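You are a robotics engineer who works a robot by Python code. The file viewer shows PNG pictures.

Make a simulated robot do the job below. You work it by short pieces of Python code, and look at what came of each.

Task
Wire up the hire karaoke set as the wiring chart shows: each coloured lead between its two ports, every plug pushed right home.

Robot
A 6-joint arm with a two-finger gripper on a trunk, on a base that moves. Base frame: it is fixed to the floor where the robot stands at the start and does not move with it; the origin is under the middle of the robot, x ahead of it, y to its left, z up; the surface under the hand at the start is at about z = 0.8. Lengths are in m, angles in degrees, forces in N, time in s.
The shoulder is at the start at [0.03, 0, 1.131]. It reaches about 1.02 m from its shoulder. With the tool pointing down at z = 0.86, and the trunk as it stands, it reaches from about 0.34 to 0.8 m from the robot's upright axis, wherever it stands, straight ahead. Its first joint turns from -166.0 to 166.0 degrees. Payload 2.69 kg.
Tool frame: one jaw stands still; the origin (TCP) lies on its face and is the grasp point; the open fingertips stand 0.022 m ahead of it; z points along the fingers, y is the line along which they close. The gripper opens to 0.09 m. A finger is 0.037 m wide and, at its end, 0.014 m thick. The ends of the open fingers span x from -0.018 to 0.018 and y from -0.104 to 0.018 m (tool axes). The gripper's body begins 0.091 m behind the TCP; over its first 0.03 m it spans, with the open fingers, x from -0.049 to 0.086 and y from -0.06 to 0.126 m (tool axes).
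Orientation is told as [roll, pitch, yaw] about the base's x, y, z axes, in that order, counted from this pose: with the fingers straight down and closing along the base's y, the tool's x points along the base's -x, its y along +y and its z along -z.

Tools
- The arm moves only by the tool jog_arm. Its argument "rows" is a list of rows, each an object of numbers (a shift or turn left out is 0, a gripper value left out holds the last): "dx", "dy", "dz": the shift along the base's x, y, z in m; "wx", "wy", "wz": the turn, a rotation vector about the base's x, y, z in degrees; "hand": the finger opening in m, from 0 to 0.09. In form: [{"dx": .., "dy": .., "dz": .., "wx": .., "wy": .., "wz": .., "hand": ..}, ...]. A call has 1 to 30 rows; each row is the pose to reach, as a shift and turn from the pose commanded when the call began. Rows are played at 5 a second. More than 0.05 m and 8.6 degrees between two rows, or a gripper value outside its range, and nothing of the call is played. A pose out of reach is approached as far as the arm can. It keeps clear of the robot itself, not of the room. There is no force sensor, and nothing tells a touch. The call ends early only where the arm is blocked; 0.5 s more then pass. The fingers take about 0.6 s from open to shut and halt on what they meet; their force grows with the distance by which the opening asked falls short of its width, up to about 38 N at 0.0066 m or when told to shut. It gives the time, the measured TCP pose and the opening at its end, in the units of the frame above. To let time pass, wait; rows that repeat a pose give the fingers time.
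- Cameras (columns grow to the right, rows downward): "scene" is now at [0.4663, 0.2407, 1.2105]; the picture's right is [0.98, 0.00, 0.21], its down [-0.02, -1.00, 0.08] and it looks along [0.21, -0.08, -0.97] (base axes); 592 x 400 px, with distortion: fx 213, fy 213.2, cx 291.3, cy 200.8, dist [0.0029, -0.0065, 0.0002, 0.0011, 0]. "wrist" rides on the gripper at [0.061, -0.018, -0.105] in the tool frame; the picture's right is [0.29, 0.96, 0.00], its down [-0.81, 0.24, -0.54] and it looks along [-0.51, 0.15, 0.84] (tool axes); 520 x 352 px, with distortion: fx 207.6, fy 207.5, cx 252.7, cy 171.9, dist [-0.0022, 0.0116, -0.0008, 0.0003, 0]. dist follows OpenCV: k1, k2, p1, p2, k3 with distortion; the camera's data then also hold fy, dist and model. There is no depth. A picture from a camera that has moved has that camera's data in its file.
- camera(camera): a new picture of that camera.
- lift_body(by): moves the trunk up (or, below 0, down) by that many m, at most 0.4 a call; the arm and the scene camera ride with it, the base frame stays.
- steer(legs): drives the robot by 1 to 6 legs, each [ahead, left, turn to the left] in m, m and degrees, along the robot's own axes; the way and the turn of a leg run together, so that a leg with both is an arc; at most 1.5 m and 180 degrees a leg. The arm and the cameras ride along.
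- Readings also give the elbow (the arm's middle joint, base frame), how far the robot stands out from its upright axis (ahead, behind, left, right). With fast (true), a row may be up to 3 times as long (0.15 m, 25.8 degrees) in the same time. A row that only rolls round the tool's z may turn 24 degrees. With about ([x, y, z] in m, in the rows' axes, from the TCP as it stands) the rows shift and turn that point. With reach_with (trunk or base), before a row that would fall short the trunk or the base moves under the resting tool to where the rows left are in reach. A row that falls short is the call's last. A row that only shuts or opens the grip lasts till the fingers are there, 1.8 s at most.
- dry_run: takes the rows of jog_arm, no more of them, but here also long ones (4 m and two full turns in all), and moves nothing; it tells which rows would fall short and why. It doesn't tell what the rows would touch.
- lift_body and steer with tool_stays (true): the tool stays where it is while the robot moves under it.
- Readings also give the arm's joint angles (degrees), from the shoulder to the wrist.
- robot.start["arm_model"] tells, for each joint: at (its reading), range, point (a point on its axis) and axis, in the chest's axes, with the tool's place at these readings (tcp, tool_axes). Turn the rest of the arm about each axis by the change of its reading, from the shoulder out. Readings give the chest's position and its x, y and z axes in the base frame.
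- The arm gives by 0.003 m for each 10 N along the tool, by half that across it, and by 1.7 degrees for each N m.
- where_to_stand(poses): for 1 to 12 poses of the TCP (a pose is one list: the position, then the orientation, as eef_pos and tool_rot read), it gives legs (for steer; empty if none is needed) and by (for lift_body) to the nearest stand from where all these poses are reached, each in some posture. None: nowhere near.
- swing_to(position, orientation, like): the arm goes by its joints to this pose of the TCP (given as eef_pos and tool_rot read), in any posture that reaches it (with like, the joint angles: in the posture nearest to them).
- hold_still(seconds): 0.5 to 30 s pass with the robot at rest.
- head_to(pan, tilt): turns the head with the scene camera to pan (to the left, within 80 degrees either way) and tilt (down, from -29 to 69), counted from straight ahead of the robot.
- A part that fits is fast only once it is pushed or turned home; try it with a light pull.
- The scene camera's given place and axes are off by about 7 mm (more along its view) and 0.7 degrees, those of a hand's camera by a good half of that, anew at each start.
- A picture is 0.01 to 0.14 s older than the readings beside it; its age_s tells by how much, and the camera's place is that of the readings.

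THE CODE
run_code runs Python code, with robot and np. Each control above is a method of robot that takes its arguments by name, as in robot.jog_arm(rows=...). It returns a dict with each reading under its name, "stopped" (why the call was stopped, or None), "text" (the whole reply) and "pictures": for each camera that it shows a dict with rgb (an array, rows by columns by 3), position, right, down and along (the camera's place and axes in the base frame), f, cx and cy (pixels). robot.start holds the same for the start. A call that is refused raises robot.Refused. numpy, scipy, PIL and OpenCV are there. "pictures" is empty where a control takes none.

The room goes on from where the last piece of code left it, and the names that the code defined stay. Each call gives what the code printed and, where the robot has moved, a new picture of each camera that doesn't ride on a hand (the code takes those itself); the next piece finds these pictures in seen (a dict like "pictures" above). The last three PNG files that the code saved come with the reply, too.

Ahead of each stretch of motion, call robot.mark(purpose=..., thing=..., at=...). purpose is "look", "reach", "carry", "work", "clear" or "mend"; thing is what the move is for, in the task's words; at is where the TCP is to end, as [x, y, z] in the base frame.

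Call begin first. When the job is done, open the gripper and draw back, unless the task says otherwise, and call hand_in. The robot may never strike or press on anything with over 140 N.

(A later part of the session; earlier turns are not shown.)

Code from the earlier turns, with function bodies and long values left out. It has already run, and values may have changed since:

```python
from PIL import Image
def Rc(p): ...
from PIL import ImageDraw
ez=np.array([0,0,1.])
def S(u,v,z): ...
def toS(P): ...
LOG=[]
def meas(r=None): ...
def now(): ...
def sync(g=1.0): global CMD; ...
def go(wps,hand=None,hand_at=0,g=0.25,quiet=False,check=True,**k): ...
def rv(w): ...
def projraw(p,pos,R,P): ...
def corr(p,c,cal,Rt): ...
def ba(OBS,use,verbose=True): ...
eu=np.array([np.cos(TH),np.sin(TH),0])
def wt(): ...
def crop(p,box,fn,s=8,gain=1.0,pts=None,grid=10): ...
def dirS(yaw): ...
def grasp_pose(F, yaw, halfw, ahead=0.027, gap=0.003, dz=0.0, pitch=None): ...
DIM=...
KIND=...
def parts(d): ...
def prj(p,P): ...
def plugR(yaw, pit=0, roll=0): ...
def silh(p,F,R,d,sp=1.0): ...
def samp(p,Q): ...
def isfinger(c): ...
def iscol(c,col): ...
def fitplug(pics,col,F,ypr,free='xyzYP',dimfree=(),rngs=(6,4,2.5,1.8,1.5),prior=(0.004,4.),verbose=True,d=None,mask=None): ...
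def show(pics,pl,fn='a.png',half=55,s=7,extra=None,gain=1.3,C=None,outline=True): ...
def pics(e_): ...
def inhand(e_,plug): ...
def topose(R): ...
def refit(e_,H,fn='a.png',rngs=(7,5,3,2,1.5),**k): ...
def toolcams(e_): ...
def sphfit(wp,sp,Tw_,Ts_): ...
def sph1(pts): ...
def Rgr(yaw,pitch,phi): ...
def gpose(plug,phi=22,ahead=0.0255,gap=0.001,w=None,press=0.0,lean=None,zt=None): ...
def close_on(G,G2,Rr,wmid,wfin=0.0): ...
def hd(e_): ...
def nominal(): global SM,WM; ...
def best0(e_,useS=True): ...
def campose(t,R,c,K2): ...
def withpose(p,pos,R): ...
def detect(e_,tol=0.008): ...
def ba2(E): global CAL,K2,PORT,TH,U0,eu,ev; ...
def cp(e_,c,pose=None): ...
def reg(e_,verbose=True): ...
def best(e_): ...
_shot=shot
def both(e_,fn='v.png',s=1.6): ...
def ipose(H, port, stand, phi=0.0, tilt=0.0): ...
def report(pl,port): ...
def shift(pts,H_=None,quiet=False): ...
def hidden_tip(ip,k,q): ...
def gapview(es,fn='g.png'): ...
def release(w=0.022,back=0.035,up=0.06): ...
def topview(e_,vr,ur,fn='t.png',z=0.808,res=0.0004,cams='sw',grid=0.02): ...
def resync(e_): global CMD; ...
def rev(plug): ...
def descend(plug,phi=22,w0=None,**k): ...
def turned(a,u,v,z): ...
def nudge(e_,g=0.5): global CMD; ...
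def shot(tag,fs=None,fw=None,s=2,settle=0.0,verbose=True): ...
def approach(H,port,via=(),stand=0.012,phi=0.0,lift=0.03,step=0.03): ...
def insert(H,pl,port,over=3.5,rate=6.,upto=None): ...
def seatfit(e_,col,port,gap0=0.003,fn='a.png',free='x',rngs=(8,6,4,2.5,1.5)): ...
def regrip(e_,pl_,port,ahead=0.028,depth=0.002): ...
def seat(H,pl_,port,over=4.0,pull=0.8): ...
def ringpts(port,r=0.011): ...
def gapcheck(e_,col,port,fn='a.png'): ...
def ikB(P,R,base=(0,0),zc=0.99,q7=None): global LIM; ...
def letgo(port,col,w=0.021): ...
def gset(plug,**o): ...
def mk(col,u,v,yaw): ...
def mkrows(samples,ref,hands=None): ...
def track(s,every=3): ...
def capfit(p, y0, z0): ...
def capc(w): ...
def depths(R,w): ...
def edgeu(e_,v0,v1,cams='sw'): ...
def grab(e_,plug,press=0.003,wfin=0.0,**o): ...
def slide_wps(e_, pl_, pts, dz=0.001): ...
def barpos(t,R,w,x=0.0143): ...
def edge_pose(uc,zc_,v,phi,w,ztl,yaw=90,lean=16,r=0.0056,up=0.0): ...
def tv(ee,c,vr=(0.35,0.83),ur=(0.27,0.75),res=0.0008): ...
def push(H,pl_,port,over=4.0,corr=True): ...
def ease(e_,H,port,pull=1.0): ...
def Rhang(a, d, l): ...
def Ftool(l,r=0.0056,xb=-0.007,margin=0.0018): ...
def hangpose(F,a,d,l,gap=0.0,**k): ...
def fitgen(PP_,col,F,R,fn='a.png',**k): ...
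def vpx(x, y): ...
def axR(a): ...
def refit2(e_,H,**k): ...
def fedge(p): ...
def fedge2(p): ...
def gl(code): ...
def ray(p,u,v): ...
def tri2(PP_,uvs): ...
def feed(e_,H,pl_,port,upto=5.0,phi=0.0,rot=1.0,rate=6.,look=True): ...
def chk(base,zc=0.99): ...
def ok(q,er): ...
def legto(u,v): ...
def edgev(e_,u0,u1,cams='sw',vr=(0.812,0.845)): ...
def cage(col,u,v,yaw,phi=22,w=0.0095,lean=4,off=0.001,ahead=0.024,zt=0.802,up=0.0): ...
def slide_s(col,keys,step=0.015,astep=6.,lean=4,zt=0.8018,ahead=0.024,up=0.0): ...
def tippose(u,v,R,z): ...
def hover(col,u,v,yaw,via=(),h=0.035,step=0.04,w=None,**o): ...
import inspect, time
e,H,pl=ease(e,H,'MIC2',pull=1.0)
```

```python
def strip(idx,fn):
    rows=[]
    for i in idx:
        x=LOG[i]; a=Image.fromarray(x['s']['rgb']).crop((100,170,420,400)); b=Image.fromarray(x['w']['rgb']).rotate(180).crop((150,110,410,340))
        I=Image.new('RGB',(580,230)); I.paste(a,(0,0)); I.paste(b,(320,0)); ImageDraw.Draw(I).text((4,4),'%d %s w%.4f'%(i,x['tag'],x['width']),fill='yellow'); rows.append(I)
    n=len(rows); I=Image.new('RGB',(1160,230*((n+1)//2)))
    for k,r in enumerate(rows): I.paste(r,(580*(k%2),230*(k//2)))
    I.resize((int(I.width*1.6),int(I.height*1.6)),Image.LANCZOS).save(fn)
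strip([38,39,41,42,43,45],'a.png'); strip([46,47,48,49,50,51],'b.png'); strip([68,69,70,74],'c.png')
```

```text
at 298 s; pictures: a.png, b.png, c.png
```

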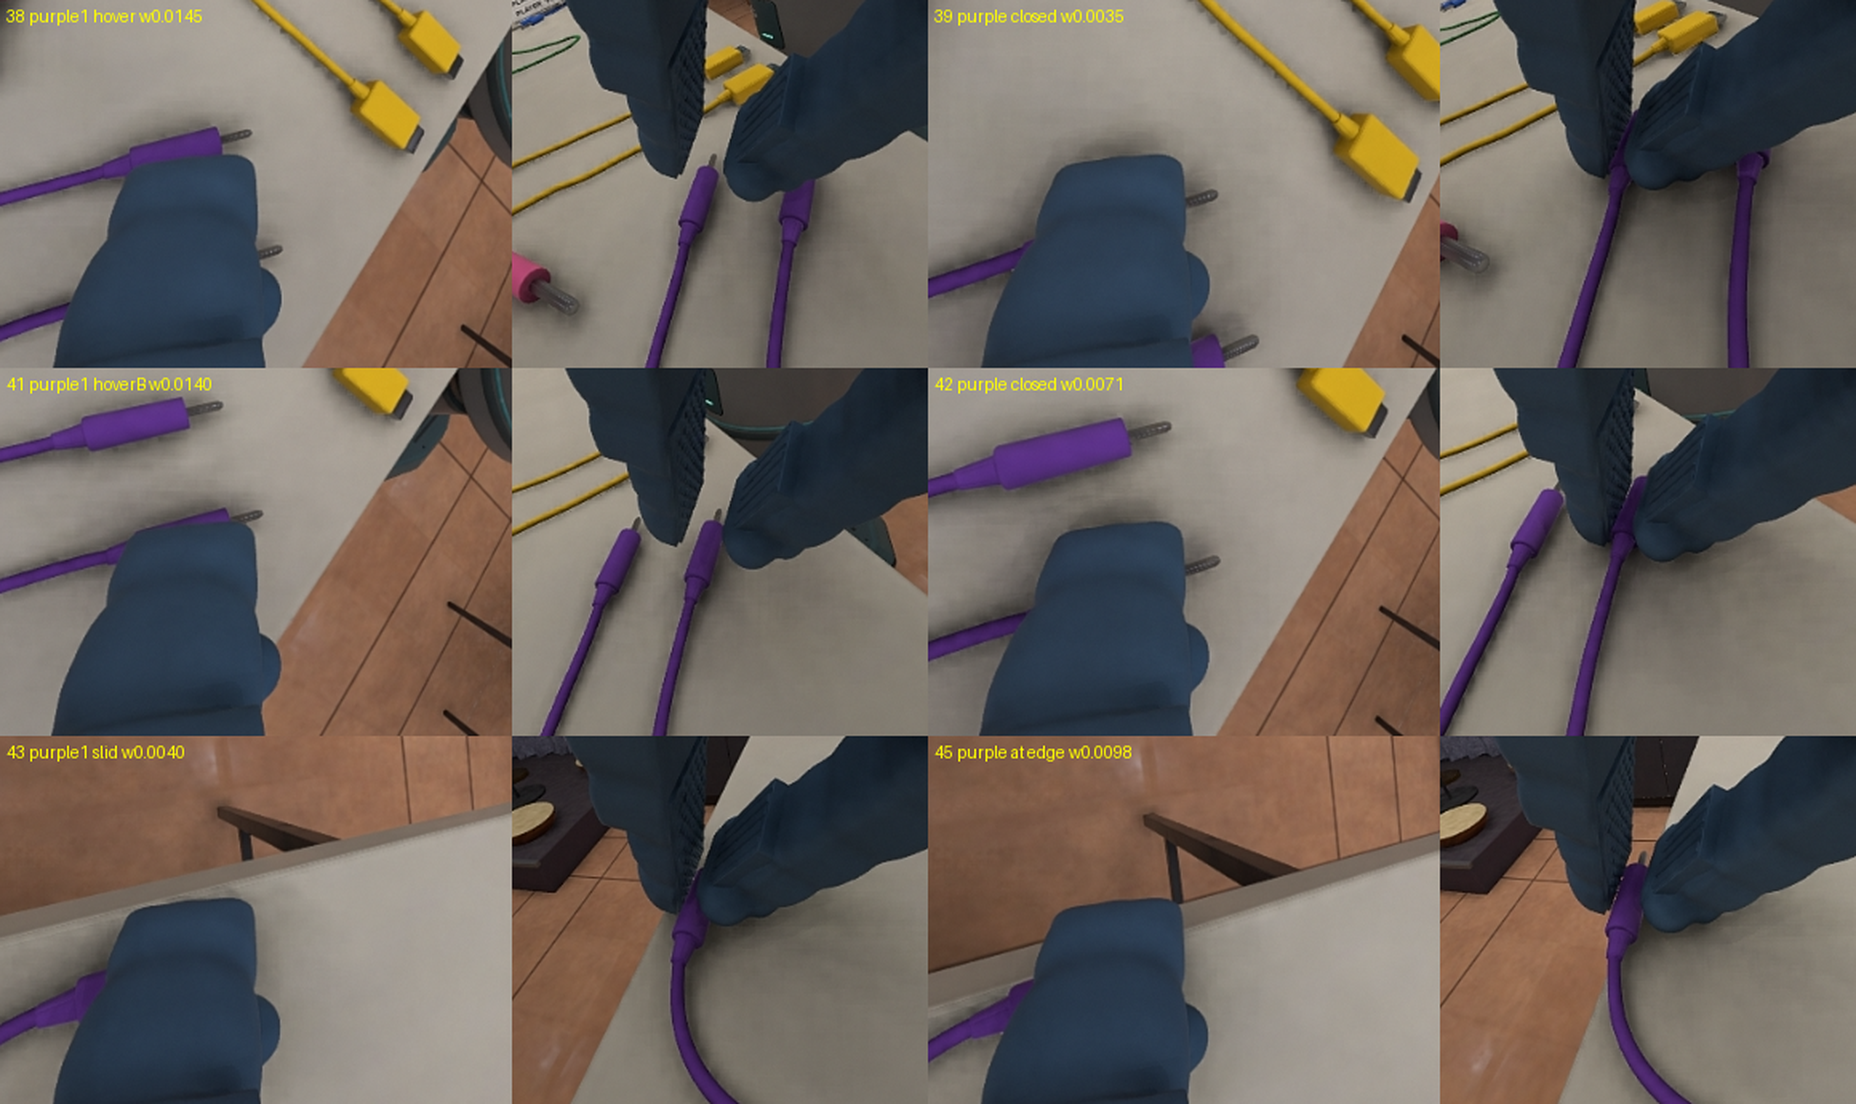

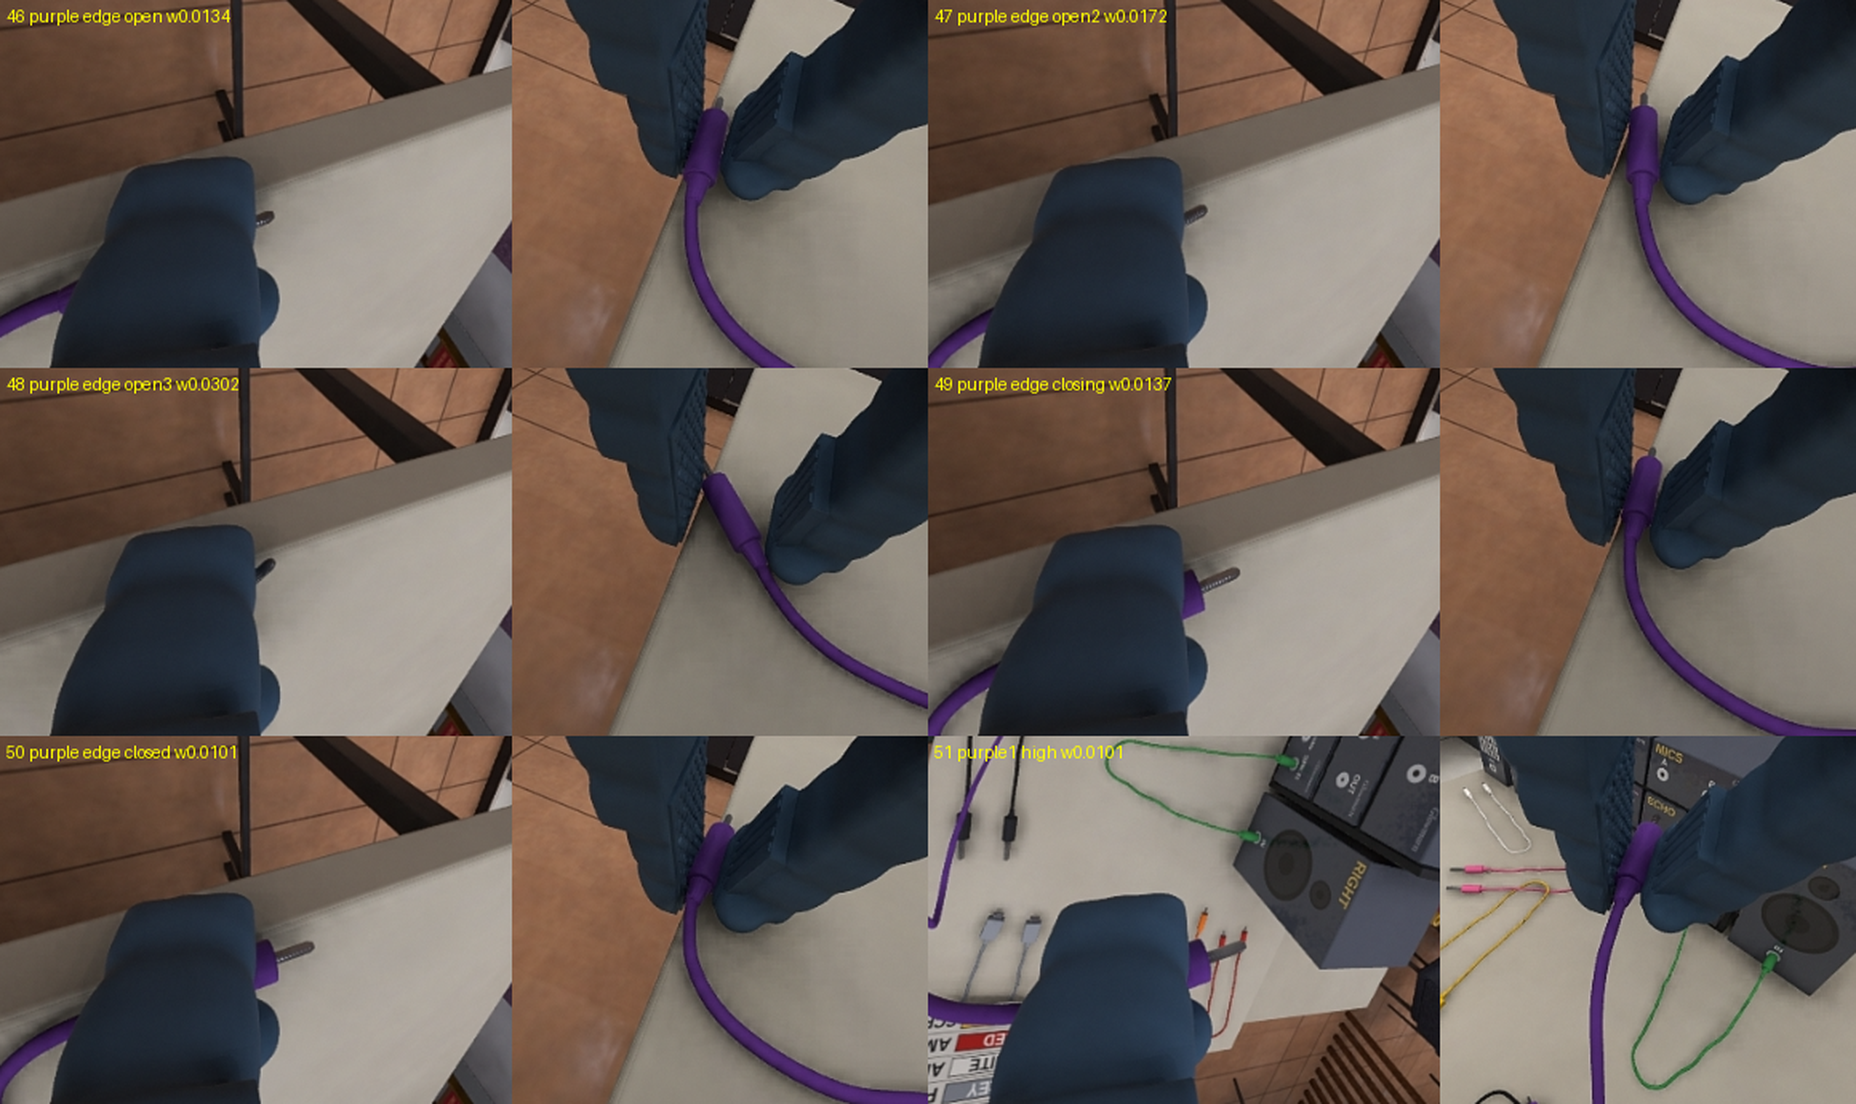

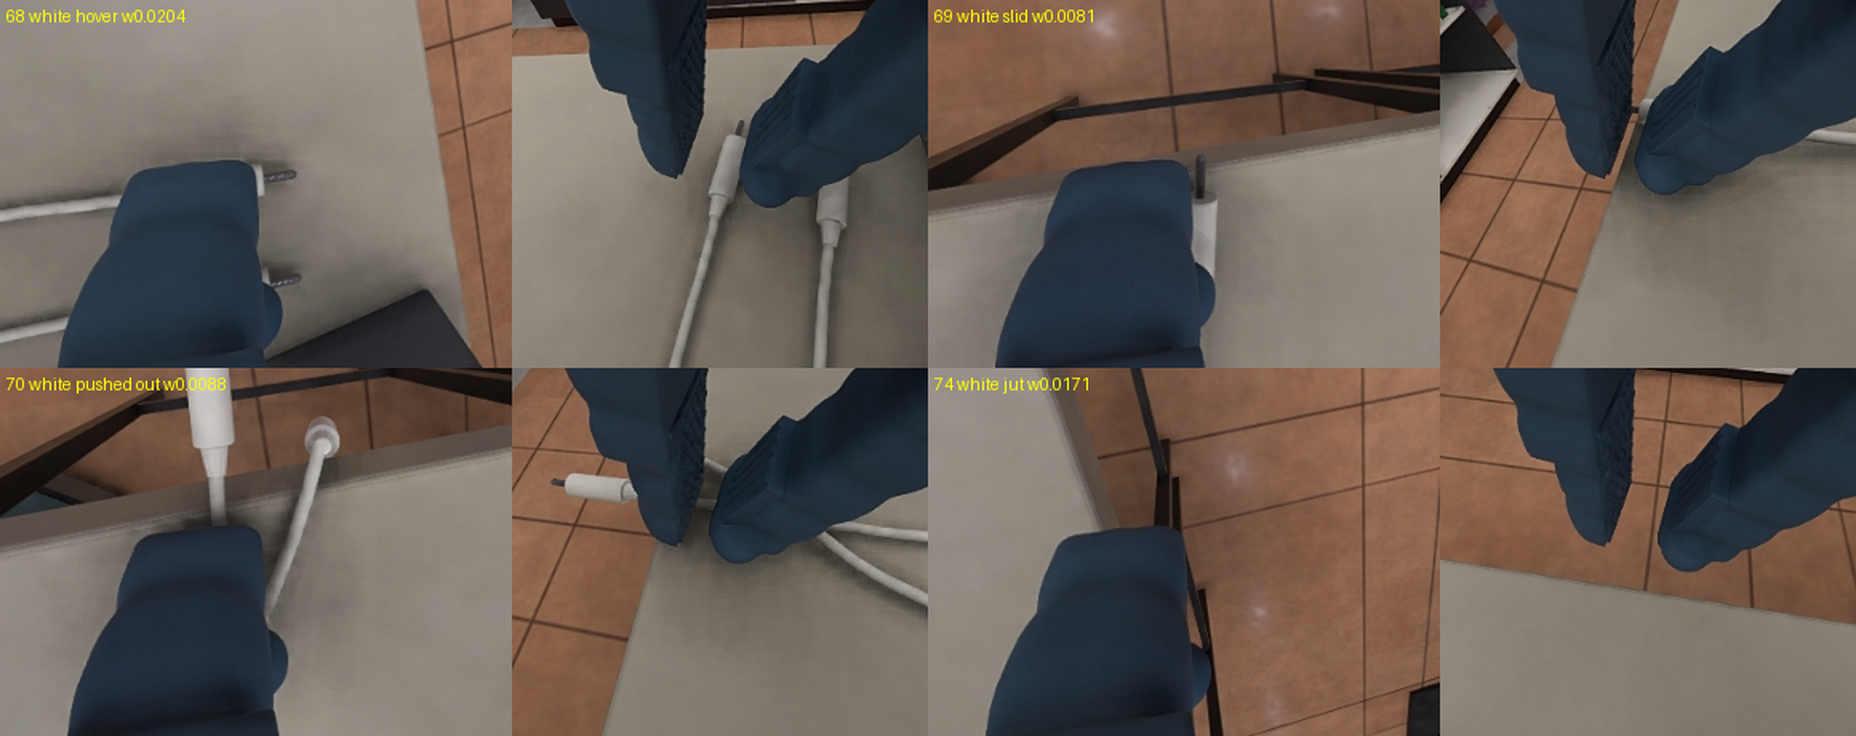

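```python
Hr=dict(F=np.array([-0.0215,-0.0056,0.0135]),R=Rgr(0,16,0).T@plugR(0),col='orange')
Hh_=dict(F=Ftool(40),R=Rgr(0,40,0).T@plugR(0),col='orange')
def tests(vE):
    T={}
    T['or grab']=cage('orange',0.68,-0.215,95,phi=18,w=0.008,lean=14)
    T['or mid']=cage('orange',0.60,-0.15,135,phi=18,w=0.008,lean=14)
    T['or near']=cage('orange',0.36,vE-0.06,135,phi=18,w=0.008,lean=14)
    T['or edge0']=cage('orange',0.305,vE,90,phi=18,w=0.008,lean=14)
    T['or edge1']=edge_pose(0.298,0.8067,vE-0.024,-11,0.012,0.8011)
    T['SEND']=ipose(Hr,'SEND',-0.0136); T['MUSR']=ipose(Hr,'MUSR',-0.0136)
    T['hang .19']=hangpose(S(0.25,0.19,0.70),-ez,eu,40); T['hang .34']=hangpose(S(0.25,0.34,0.70),-ez,eu,40)
    T['OUTR']=ipose(Hh_,'OUTR',-0.0136); T['MICA']=ipose(Hh_,'MICA',-0.0136)
    T['red grab']=cage('red',0.785,-0.255,100,phi=18,w=0.008,lean=4)
    return T
for base,zc,vE in [((0.03,-0.16),0.99,0.09),((0.03,-0.2),0.99,0.09),((0.06,-0.22),0.99,0.09)]:
    print(base,zc,vE)
    for k,(P,R) in tests(vE).items(): print('  %-9s'%k,*ikB(P,R,base,zc))
```

```text
(0.03, -0.16) 0.99 0.09
  or grab   [   4.   56.    0.   62.    9.   83. -106.] 0.0
  or mid    [  -7.   47.    0.   80.   -2.   76. -131.] 0.0
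  or near   [ -31.   26.    0.  122.    9.   54. -115.] 0.0
  or edge0  [-35.  18.   0. 137.  34.  40. -88.] 0.0
  or edge1  [-48.  11.   0. 147.  22.  13. -72.] 0.176
  SEND      [-39.  53.   0.  62. -11.  52.  38.] 0.0
  MUSR      [-48.  78.   0.  12. -11.  76.  43.] 0.058
  hang .19  [-95.  44.   0. 136. -91.  50.  -0.] 0.0
  hang .34  [-96.  50.   0. 111. -75.  52. -25.] 0.0
  OUTR      [-50.  47.   0.  64. -39.  44.  66.] 0.0
  MICA      [-45.  37.   0.  69. -34.  46.  56.] 0.0
  red grab  [   2.   80.    0.   12.   -2.  101. -108.] 0.117
(0.03, -0.2) 0.99 0.09
  or grab   [   0.   55.    0.   64.   10.   82. -103.] 0.0
  or mid    [ -11.   47.    0.   79.   -1.   76. -128.] 0.0
  or near   [ -36.   28.    0.  118.   11.   56. -111.] 0.0
  or edge0  [-41.  20.   0. 133.  35.  40. -84.] 0.0
  or edge1  [-54.  12.   0. 147.  30.   6. -74.] 0.069
  SEND      [-42.  57.   0.  54. -11.  57.  40.] 0.0
  MUSR      [-50.  78.   0.  12. -11.  70.  45.] 0.164
  hang .19  [-95.  45.   0. 130. -87.  50.  -7.] 0.0
  hang .34  [-96.  53.   0. 103. -71.  54. -31.] 0.0
  OUTR      [-52.  53.   0.  54. -37.  49.  64.] 0.0
  MICA      [-48.  41.   0.  61. -33.  51.  57.] 0.0
  red grab  [  -1.   80.    0.   12.   -1.  102. -105.] 0.097
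(0.06, -0.22) 0.99 0.09
  or grab   [  -1.   50.    0.   74.   11.   77. -103.] 0.0
  or mid    [ -13.   44.    0.   87.    0.   72. -127.] 0.0
  or near   [ -40.   26.    0.  121.   13.   54. -109.] 0.0
  or edge0  [-46.  19.   0. 135.  38.  38. -82.] 0.0
  or edge1  [-62.  12.   0. 147.   5.   6. -42.] 0.082
  SEND      [-44.  55.   0.  59. -12.  55.  44.] 0.0
  MUSR      [-53.  78.   0.  12. -12.  72.  47.] 0.136
  hang .19  [-100.   45.    0.  126.  -80.   51.  -11.] 0.0
  hang .34  [-99.  54.   0.  99. -67.  56. -34.] 0.0
  OUTR      [-55.  51.   0.  56. -39.  50.  68.] 0.0
  MICA      [-51.  39.   0.  64. -35.  51.  61.] 0.0
  red grab  [  -2.   73.    0.   28.   -1.   98. -104.] 0.0
at 298 s; pictures: none, as the robot has not moved
```

```python
for base in [(0.0,-0.16),(0.0,-0.2),(0.0,-0.25),(0.03,-0.25)]:
  for zc in (0.935,0.99):
    for vE in (0.06,0.11):
        P,R=edge_pose(0.298,0.8067,vE-0.024,-10,0.012,0.8011,lean=14)
        print(base,zc,vE,*ikB(P,R,base,zc),'SEND',*ikB(*ipose(Hr,'SEND',-0.0136),base,zc))
```

```text
(0.0, -0.16) 0.935 0.06 [-40.   1.   0. 147.  19.  20. -75.] 0.063 SEND [-38.  55.   0.  49.  -9.  63.  34.] 0.0
(0.0, -0.16) 0.935 0.11 [-48.   3.   0. 145.  16.  15. -65.] 0.0 SEND [-38.  55.   0.  49.  -9.  63.  34.] 0.0
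(0.0, -0.16) 0.99 0.06 [-39.  12.   0. 147.  28.  14. -86.] 0.122 SEND [-38.  58.   0.  53. -10.  57.  36.] 0.0
(0.0, -0.16) 0.99 0.11 [-48.  13.   0. 147.  46.   6. -95.] 0.007 SEND [-38.  58.   0.  53. -10.  57.  36.] 0.0
(0.0, -0.2) 0.935 0.06 [-46.   3.   0. 146.  17.  16. -68.] 0.0 SEND [-40.  61.   0.  37.  -9.  69.  36.] 0.0
(0.0, -0.2) 0.935 0.11 [-53.   7.   0. 141.  10.  16. -54.] 0.0 SEND [-40.  61.   0.  37.  -9.  69.  36.] 0.0
(0.0, -0.2) 0.99 0.06 [-46.  12.   0. 147.  39.   7. -90.] 0.032 SEND [-40.  63.   0.  42. -10.  62.  37.] 0.0
(0.0, -0.2) 0.99 0.11 [-53.  15.   0. 143.  27.   6. -71.] 0.0 SEND [-40.  63.   0.  42. -10.  62.  37.] 0.0
(0.0, -0.25) 0.935 0.06 [-53.   7.   0. 141.  10.  16. -54.] 0.0 SEND [-43.  74.   0.  12. -10.  80.  37.] 0.035
(0.0, -0.25) 0.935 0.11 [-59.  11.   0. 135.   3.  17. -42.] 0.0 SEND [-43.  74.   0.  12. -10.  80.  37.] 0.035
(0.0, -0.25) 0.99 0.06 [-53.  15.   0. 143.  27.   6. -71.] 0.0 SEND [-43.  78.   0.  12. -10.  78.  38.] 0.002
(0.0, -0.25) 0.99 0.11 [-59.  18.   0. 137.   7.   8. -46.] 0.0 SEND [-43.  78.   0.  12. -10.  78.  38.] 0.002
(0.03, -0.25) 0.935 0.06 [-57.   4.   0. 144.   6.  15. -46.] 0.0 SEND [-45.  63.   0.  34. -10.  71.  40.] 0.0
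(0.03, -0.25) 0.935 0.11 [-63.   9.   0. 138.  -1.  16. -35.] 0.0 SEND [-45.  63.   0.  34. -10.  71.  40.] 0.0
(0.03, -0.25) 0.99 0.06 [-57.  13.   0. 146.  21.   4. -62.] 0.0 SEND [-45.  64.   0.  40. -11.  64.  42.] 0.0
(0.03, -0.25) 0.99 0.11 [-63.  17.   0. 140.  -1.   6. -34.] 0.0 SEND [-45.  64.   0.  40. -11.  64.  42.] 0.0
at 298 s; pictures: none, as the robot has not moved
```

```python
letgo('MIC2','black',0.021)
t,R=now()
go([(t+S(-0.02,0.002,0.06),R),(S(0.59,0.30,1.03),Rgr(15,10,4)),(S(0.54,0.33,1.09),Rgr(35,6,6))],hand=0.0145,hand_at=0.5)
e=shot('black1 left',settle=0.2); both(e)
```

```text
t 302.4 uvz [0.5404 0.3324 1.0894] err mm [ 0.4  2.4 -0.6] aerr 0.21 w 0.014 q [3.7, 13.6, 0.0, 90.0, 8.6, 76.5, -46.9] zc 0.9905
  reg {'s': ['SEND', 'MUSR', 'MUSL', 'SPKL', 'LIN', 'EIN', 'OUTR', 'OUTL', 'PVID', 'PPAD', 'SVID', 'LINK'], 'w': ['SEND', 'SVID']} rms 0.10 d [-0.1  0.6 -0.2] vs cmd [ 0.4  2.2 -0.4]
at 302 s; pictures: scene, v.png
```

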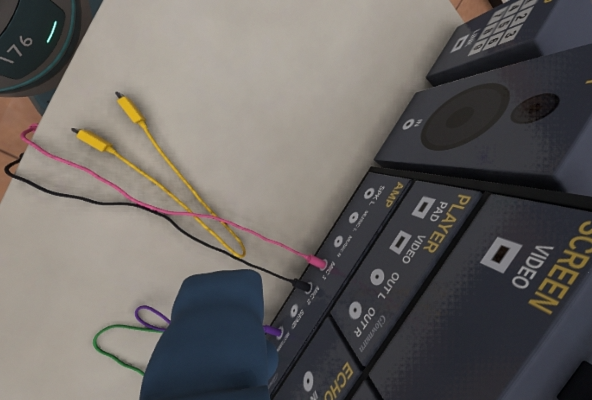

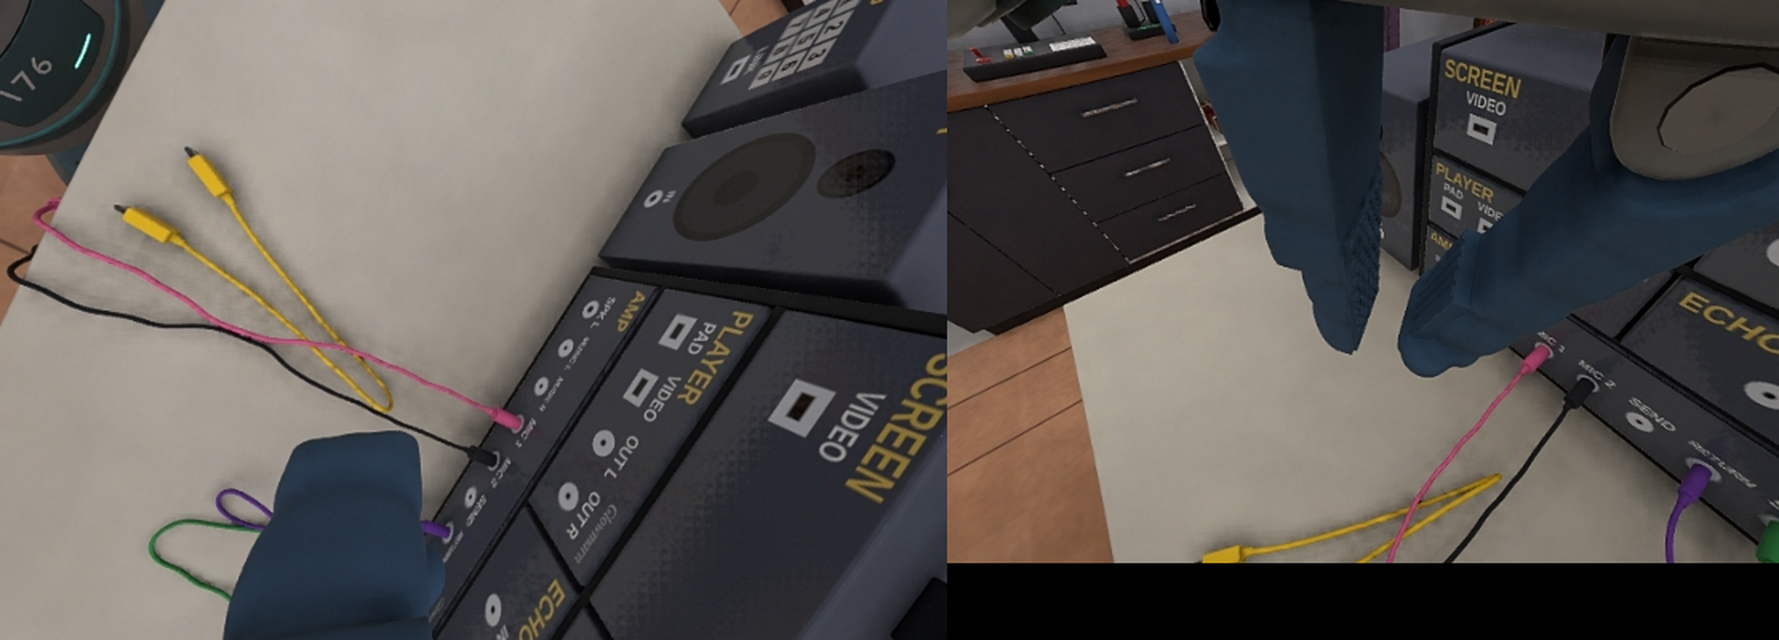

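```python
topview(e,(0.55,-0.05),(0.76,0.22),res=0.0007,cams='s',grid=0.05,z=0.804)
```

```text
at 302 s; pictures: t.png
```

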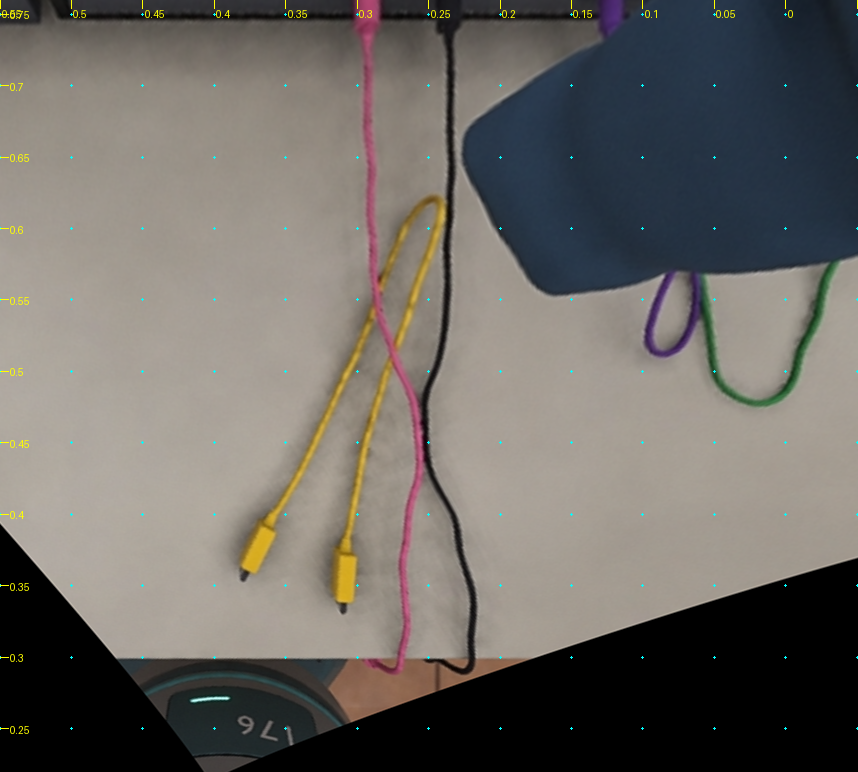

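```python
robot.mark(purpose='reach',thing='orange lead, plug',at=S(0.68,-0.24,0.825).tolist())
last=robot.steer(legs=legto(0.0,-0.2)); sync(1.0); print(last['text'])
x,y,h=last['robot x, y, heading']; print('base',toS([x,y,0]))
e=shot('orange look',settle=0.2); both(e); topview(e,(0.05,-0.5),(0.88,0.28),res=0.0007,cams='sw',grid=0.05,z=0.806)
```

```text
clock: 305.8
eef_pos: [0.565, -0.1981, 1.0894]
tool_rot: [5.9, -5.8, 40.5]
width: 0.014
joint angles: [3.6, 13.5, 0.0, 90.0, 8.6, 76.5, -46.9]
elbow: [0.1877, -0.2068, 1.3793]
trunk travel left (down, up): [-0.06, 0.48]
robot x, y, heading: [0.0233, -0.1935, -0.6]
stands out: [0.598, 0.27, 0.27, 0.27]
chest position: [0.0266, -0.1959, 0.9905]
chest axes: [[1.0, -0.0083, -0.0025], [0.0083, 1.0, -0.0003], [0.0025, 0.0003, 1.0]]
head pan, tilt: [-10.0, 20.0]
base [ 0.0008 -0.1949  0.    ]
  reg {'s': ['SEND'], 'w': []} rms 0.02 d [0.5 0.1 0.5] vs cmd [1.1 0.7 0.8]
at 306 s; pictures: scene, v.png, t.png
```

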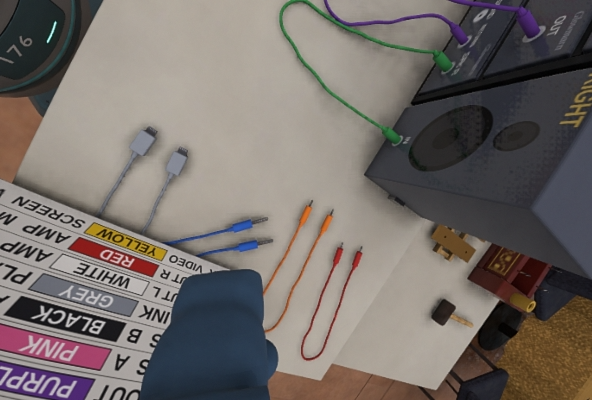

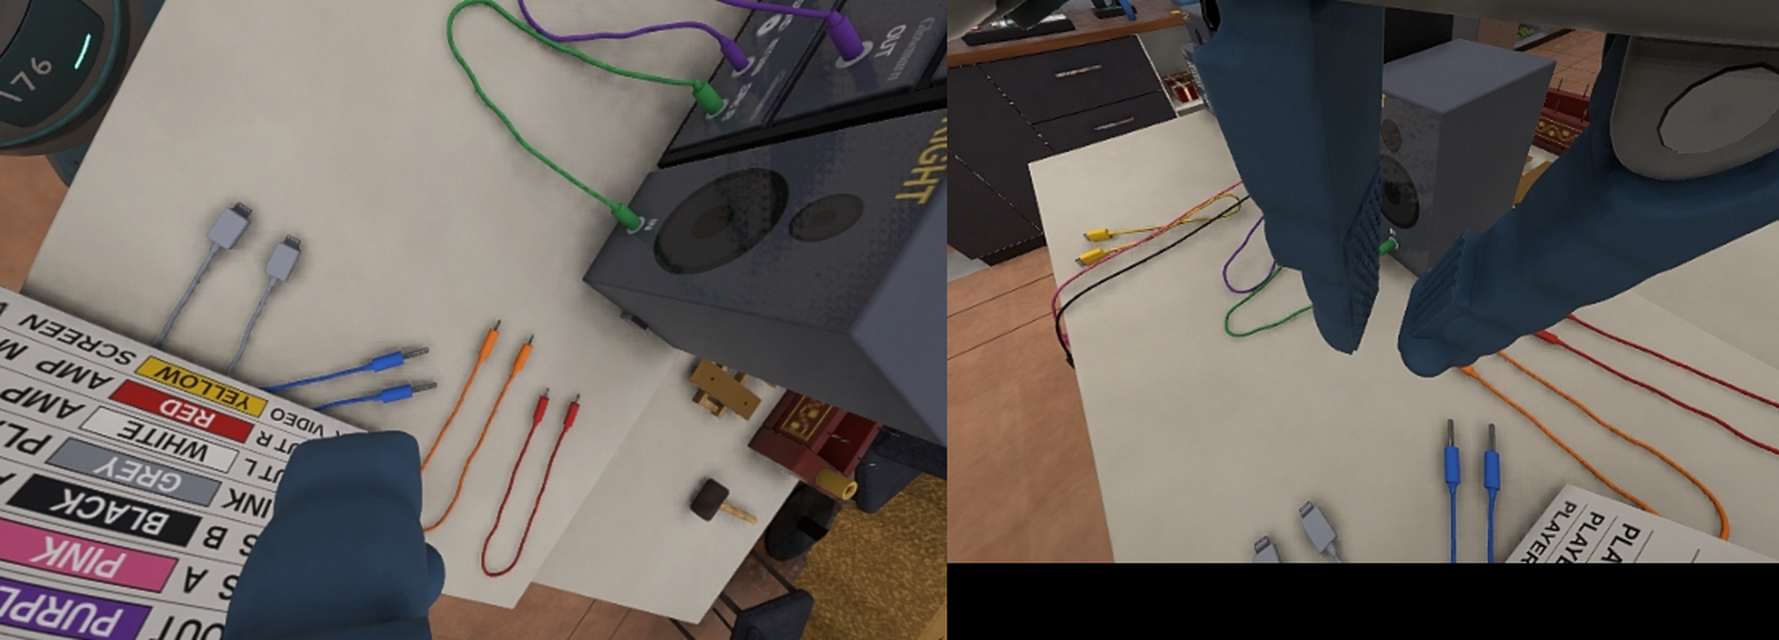

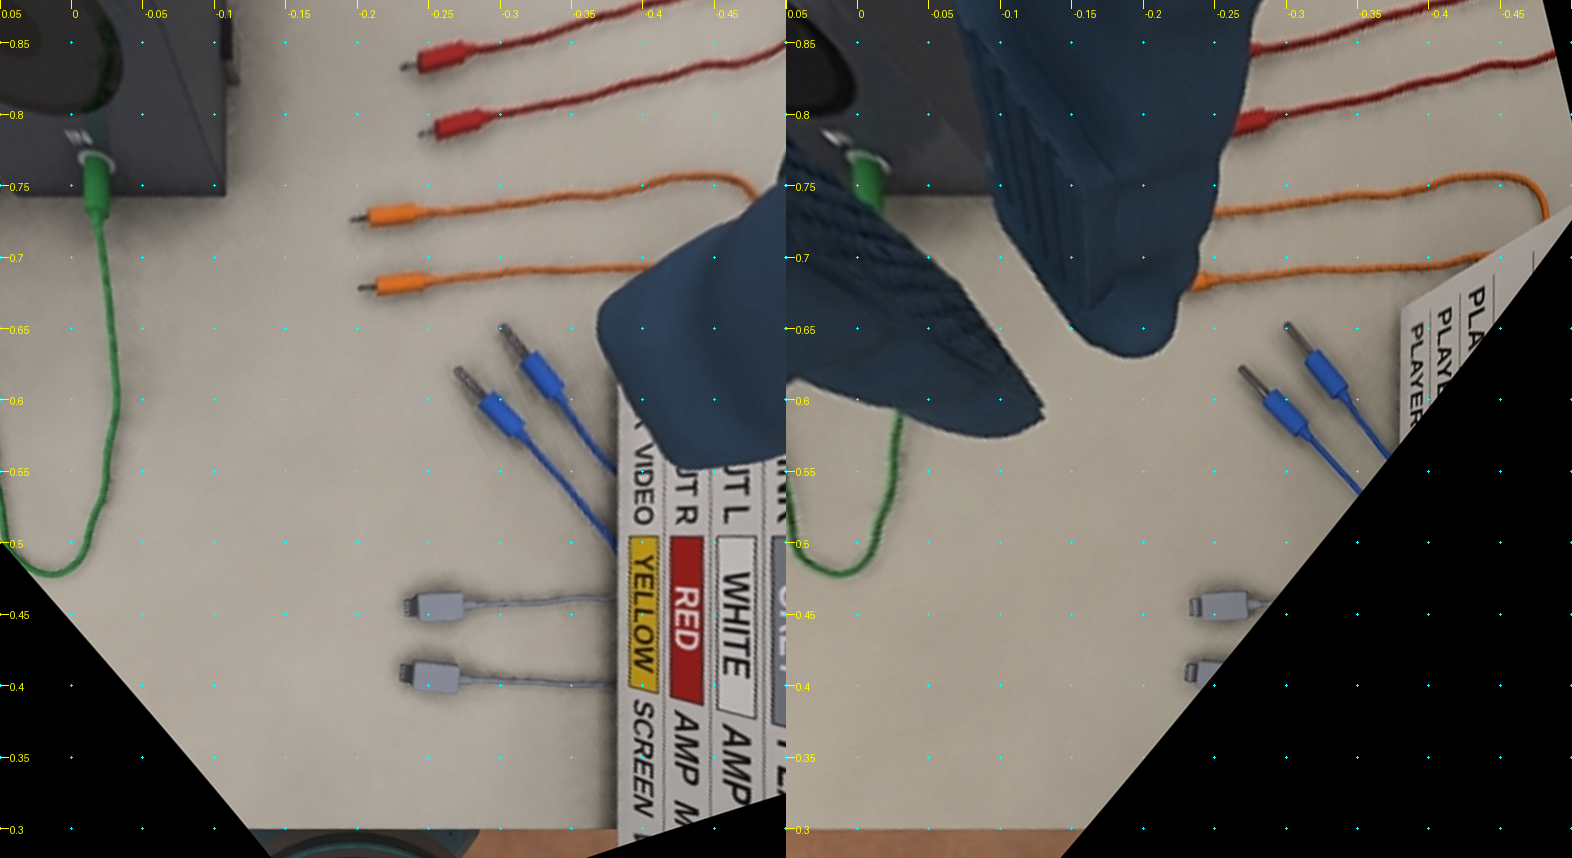

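```python
def gripgeo(e_,H):
    w=e_['width']; y,z=capc(w); d=DIM[KIND[H['col']]]; a=H['R'][:,0]; F=H['F']; best_=None
    for x in np.linspace(-0.0143,0.0143,30):
        c=np.array([x,y,z]); s_=np.clip((c-F)@a,-d['L'],0); q=F+a*s_; v=c-q; ax=v@a; rad=v-a*ax
        dist=np.hypot(max(np.linalg.norm(rad)-d['r'],0),ax)
        if best_ is None or dist<best_[0]: best_=(dist,x,s_,np.degrees(np.arccos(-rad[1]/np.linalg.norm(rad))),q)
    t,R=best(e_); dp=depths(R,w)
    print('   w %.1f  cap gap %.1f at x %.1f s %.1f angle %.0f  q'%(w*1e3,best_[0]*1e3-8.3,best_[1]*1e3,best_[2]*1e3,best_[3]),(best_[4]*1e3).round(1),' tips z %.4f %.4f'%(t[2]-dp[0],t[2]-dp[1]))
for i,col,F0 in [(12,'green',(-21,-7.3,20)),(26,'green',(-18,-7.3,17)),(29,'green',(-21,-7.3,22)),(30,'green',(-21,-7.3,23)),(76,'pink',(-21,-7.3,21)),(88,'black',(-21.4,-7.5,21.7)),(39,'purple',(-15,-5.6,22)),(42,'purple',(-15,-5.6,22)),(50,'purple',(-21,-5.6,13))]:
    x=LOG[i]; t,R=best(x); l=np.degrees(np.arcsin(-R[2,0]))/np.cos(np.arcsin(R[2,1])) if i!=30 else 16
    H0=dict(F=np.array(F0)*1e-3,R=Rgr(0,l,0).T@plugR(0),col=col); print(i,x['tag'])
    Hn,p_=refit2(x,H0,rngs=(6,4,3,2,1.5),prior=(0.004,2.),fn='g%d.png'%i); gripgeo(x,Hn)
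I=Image.new('RGB',(1440,1440)); I.paste(Image.open('g39.png'),(0,0)); I.paste(Image.open('g42.png'),(0,720)); I.save('a.png')
```

```text
12 green1 closed
green F [0.572  0.5845 0.8079] axis [ 0.964 -0.266 -0.023]
  in tool F [-23.4  -7.6  19.9] lean 13.4 side -2.5
   w 11.3  cap gap 2.0 at x 6.4 s -31.0 angle 27  q [ 6.7 -6.2 12.8]  tips z 0.8025 0.8011
26 green2 closed
green F [0.6669 0.1764 0.8075] axis [0.998 0.068 0.01 ]
  in tool F [-16.2  -7.4  15.6] lean 2.8 side -2.2
   w 9.9  cap gap 1.6 at x -8.4 s -7.8 angle 39  q [-8.4 -7.1 15.2]  tips z 0.8041 0.8035
29 green closed
green F [0.5785 0.1626 0.8075] axis [0.47  0.883 0.003]
  in tool F [-20.6  -7.2  22.7] lean 15.3 side -1.8
   w 8.8  cap gap 1.3 at x 8.4 s -31.0 angle 38  q [ 9.2 -6.2 14.5]  tips z 0.8031 0.8031
30 green pre SPKR
green F [0.7005 0.1062 0.847 ] axis [1.    0.004 0.006]
  in tool F [-20.5  -7.   22.6] lean 15.1 side -1.7
   w 8.2  cap gap 1.0 at x 8.4 s -31.0 angle 40  q [ 9.4 -6.1 14.5]  tips z 0.8390 0.8485
76 pink closed
pink F [0.5136 0.498  0.8084] axis [-0.722  0.691 -0.006]
  in tool F [-20.2  -6.9  20.3] lean 14.1 side -1.2
   w 10.7  cap gap 1.5 at x 9.4 s -31.0 angle 28  q [ 9.8 -6.3 12.8]  tips z 0.8034 0.8015
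88 black closed
black F [ 0.3927 -0.1206  0.8076] axis [ 0.112 -0.994  0.004]
  in tool F [-21.4  -7.5  21.7] lean 15.2 side -1.6
   w 10.4  cap gap 1.3 at x 7.4 s -31.0 angle 32  q [ 8.5 -6.7 13.6]  tips z 0.8026 0.8007
39 purple closed
purple F [0.3916 0.4419 0.8067] axis [-0.593 -0.805  0.008]
  in tool F [-14.6  -5.2  20. ] lean 14.7 side -1.2
   w 3.5  cap gap -0.1 at x 14.3 s -31.0 angle 46  q [15.3 -4.6 12.2]  tips z 0.8016 0.8038
42 purple closed
purple F [0.349  0.4657 0.807 ] axis [-0.673 -0.74  -0.018]
  in tool F [-15.7  -6.   21.1] lean 16.5 side -1.9
   w 7.1  cap gap 1.6 at x 13.3 s -31.0 angle 34  q [14.  -4.9 12.3]  tips z 0.8015 0.8043
50 purple edge closed
purple F [0.2973 0.6177 0.8066] axis [ 0.041  0.999 -0.004]
  in tool F [-21.9  -5.6  13.3] lean 16.5 side -2.2
   w 10.1  cap gap 2.2 at x 1.5 s -24.3 angle 7  q [ 1.4 -4.7  6.4]  tips z 0.7859 0.8008
at 306 s; pictures: g42.png, g50.png, a.png
```

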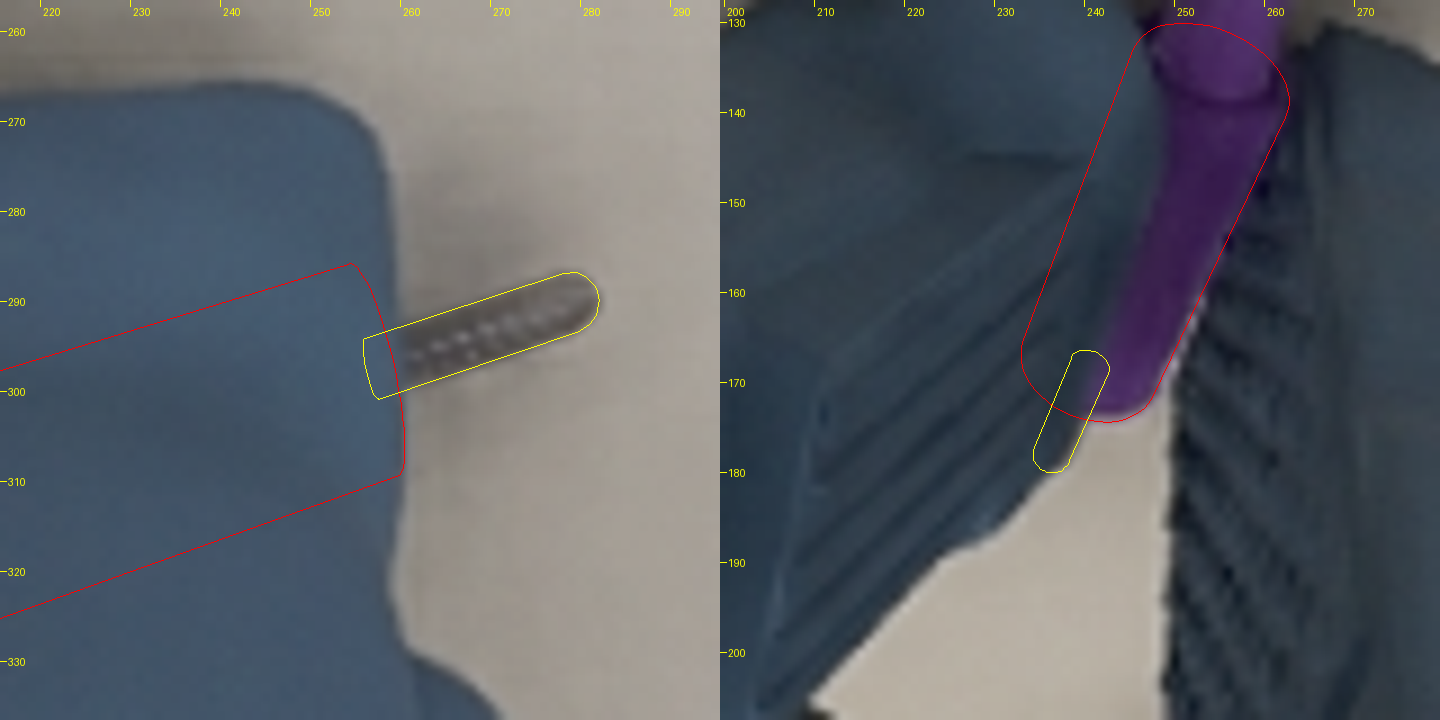

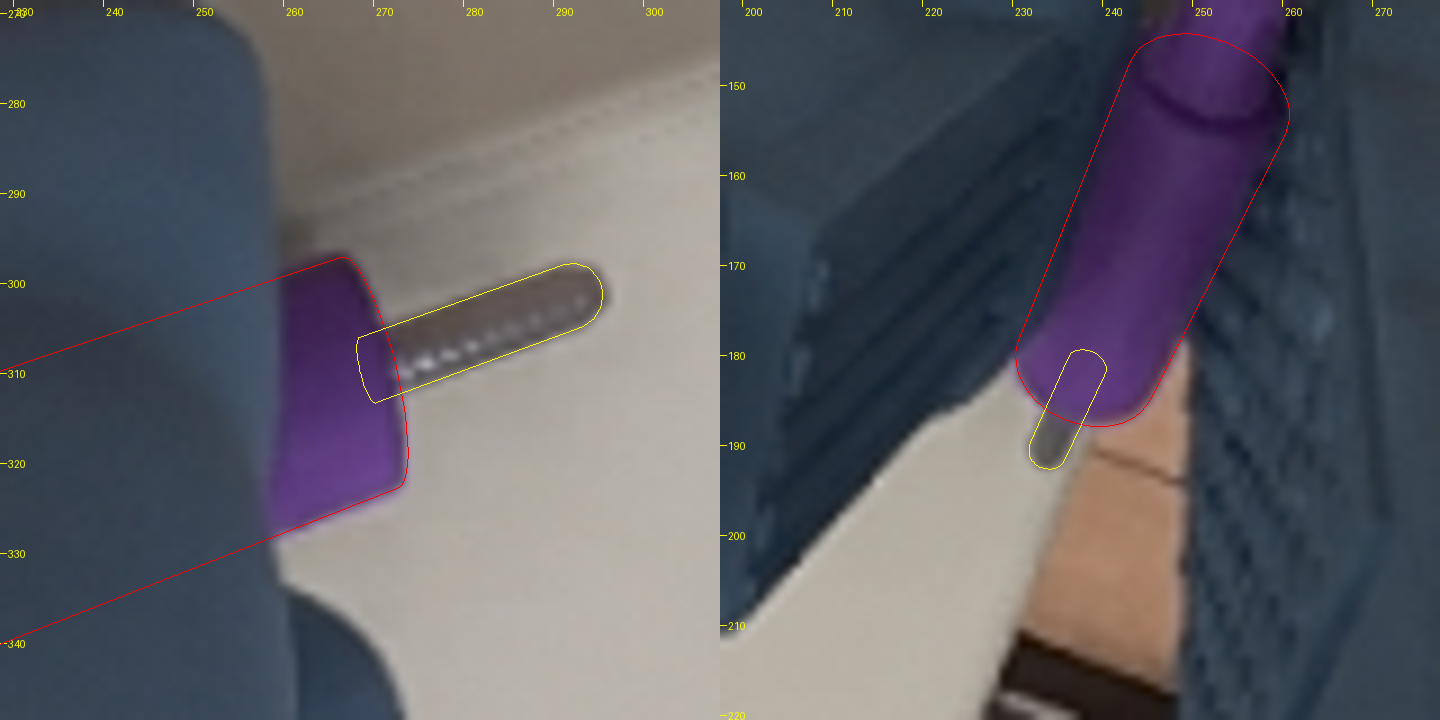

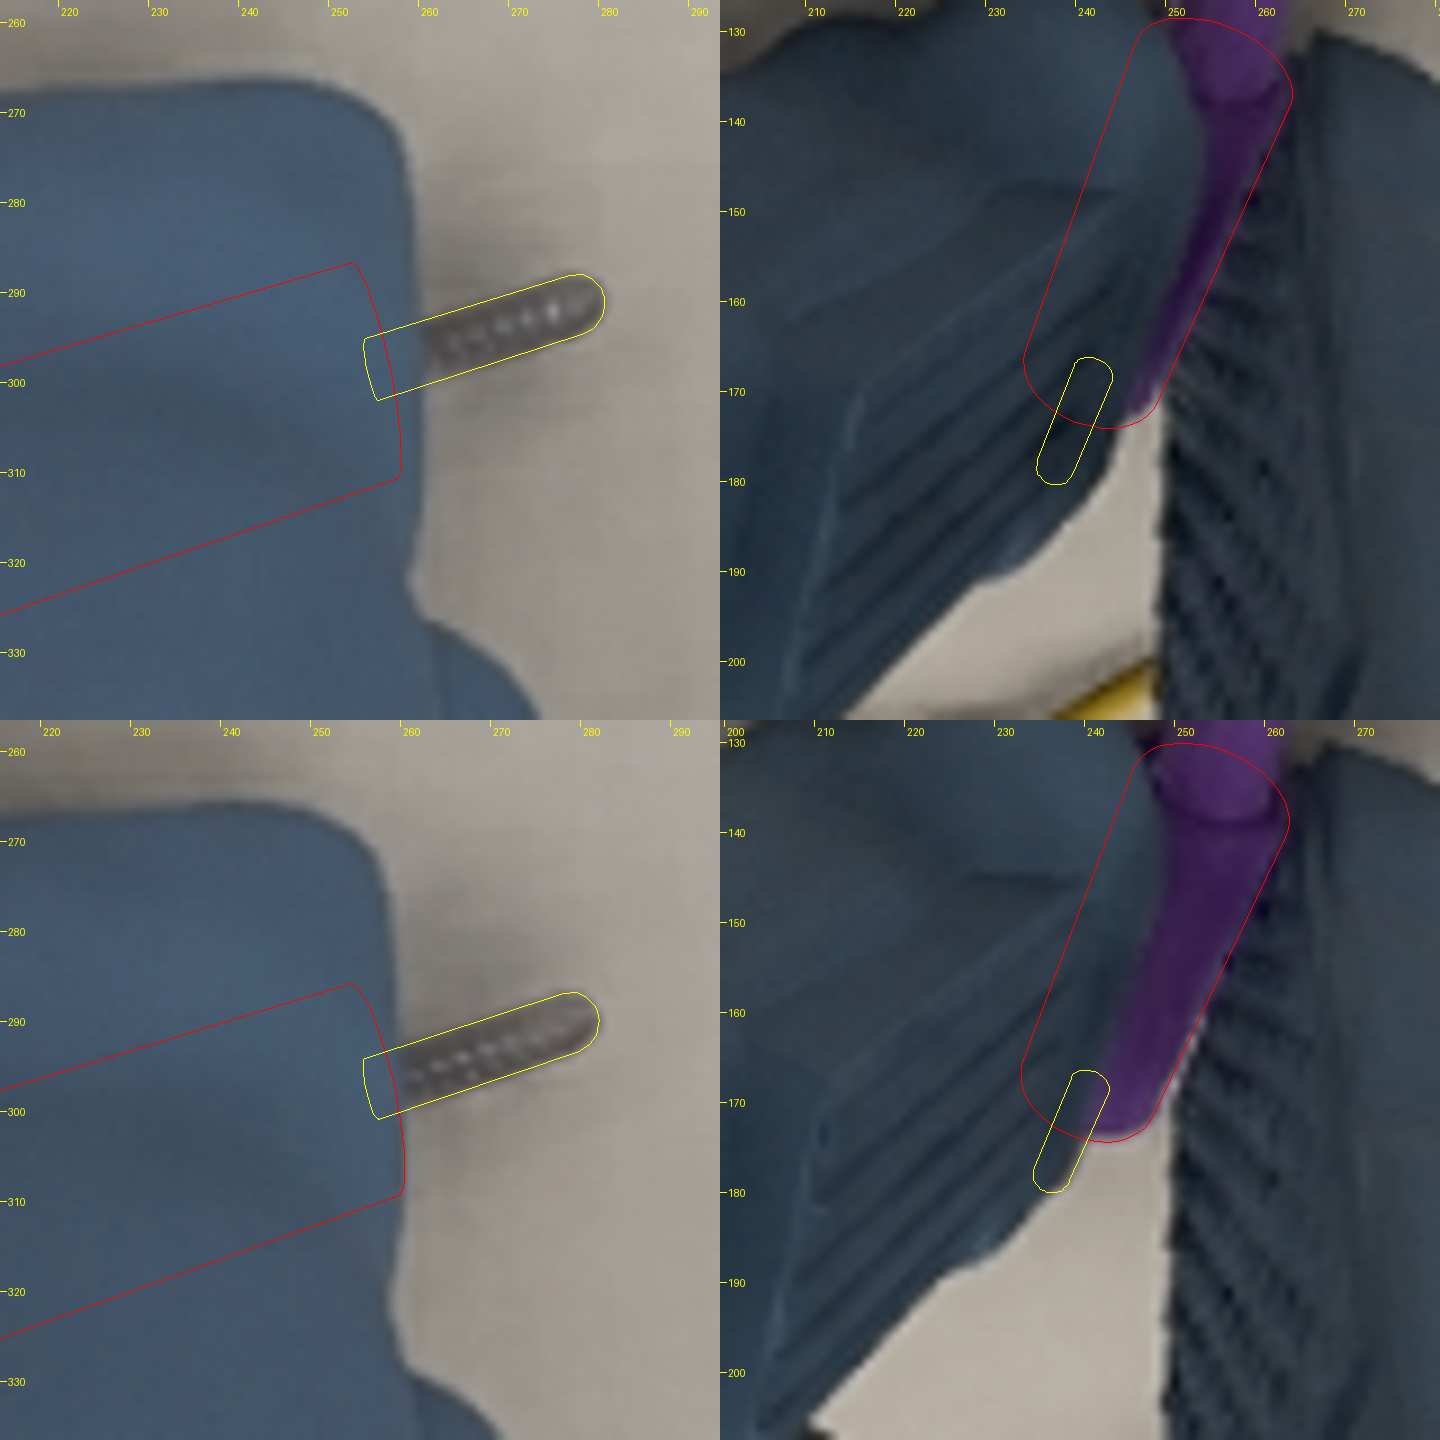

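```python
t,R=best(e); ps,pw=pics(e)
T2=lambda p:withpose(p,R.T@(p['position']-t),R.T@Rc(p))
psT,pwT=T2(ps),T2(pw); print(psT['position'],pwT['position'])
w=e['width']
def box(p,pts): return prj(p,np.array(pts,float)*1e-3)
y0=-w*1e3; zc_=capc(w)[1]*1e3
ext=[(box(pwT,[(18,0,-15),(18,0,21),(-18,0,21),(-18,0,-15)]),'cyan'),(box(pwT,[(18,y0,-15),(18,y0,zc_+3.5),(-18,y0,zc_+3.5),(-18,y0,-15)]),'red')]
a=crop(e['w'],(170,100,290,240),None,8,1.8,ext)
ext=[(box(psT,[(18,0,-15),(18,0,21),(-18,0,21),(-18,0,-15)]),'cyan'),(box(psT,[(18,10,-15),(18,10,21),(-18,10,21),(-18,10,-15)]),'yellow'),(box(psT,[(18,y0,-15),(18,y0,zc_+3.5),(-18,y0,zc_+3.5),(-18,y0,-15)]),'red')]
b=crop(e['s'],(135,255,290,395),None,6,1.8,ext)
I=Image.new('RGB',(a.width+b.width,a.height)); I.paste(a,(0,0)); I.paste(b,(a.width,0)); I.save('a.png')
```

```text
[-0.0174  0.0777 -0.0632] [ 0.062  -0.0192 -0.1052]
at 306 s; pictures: a.png
```

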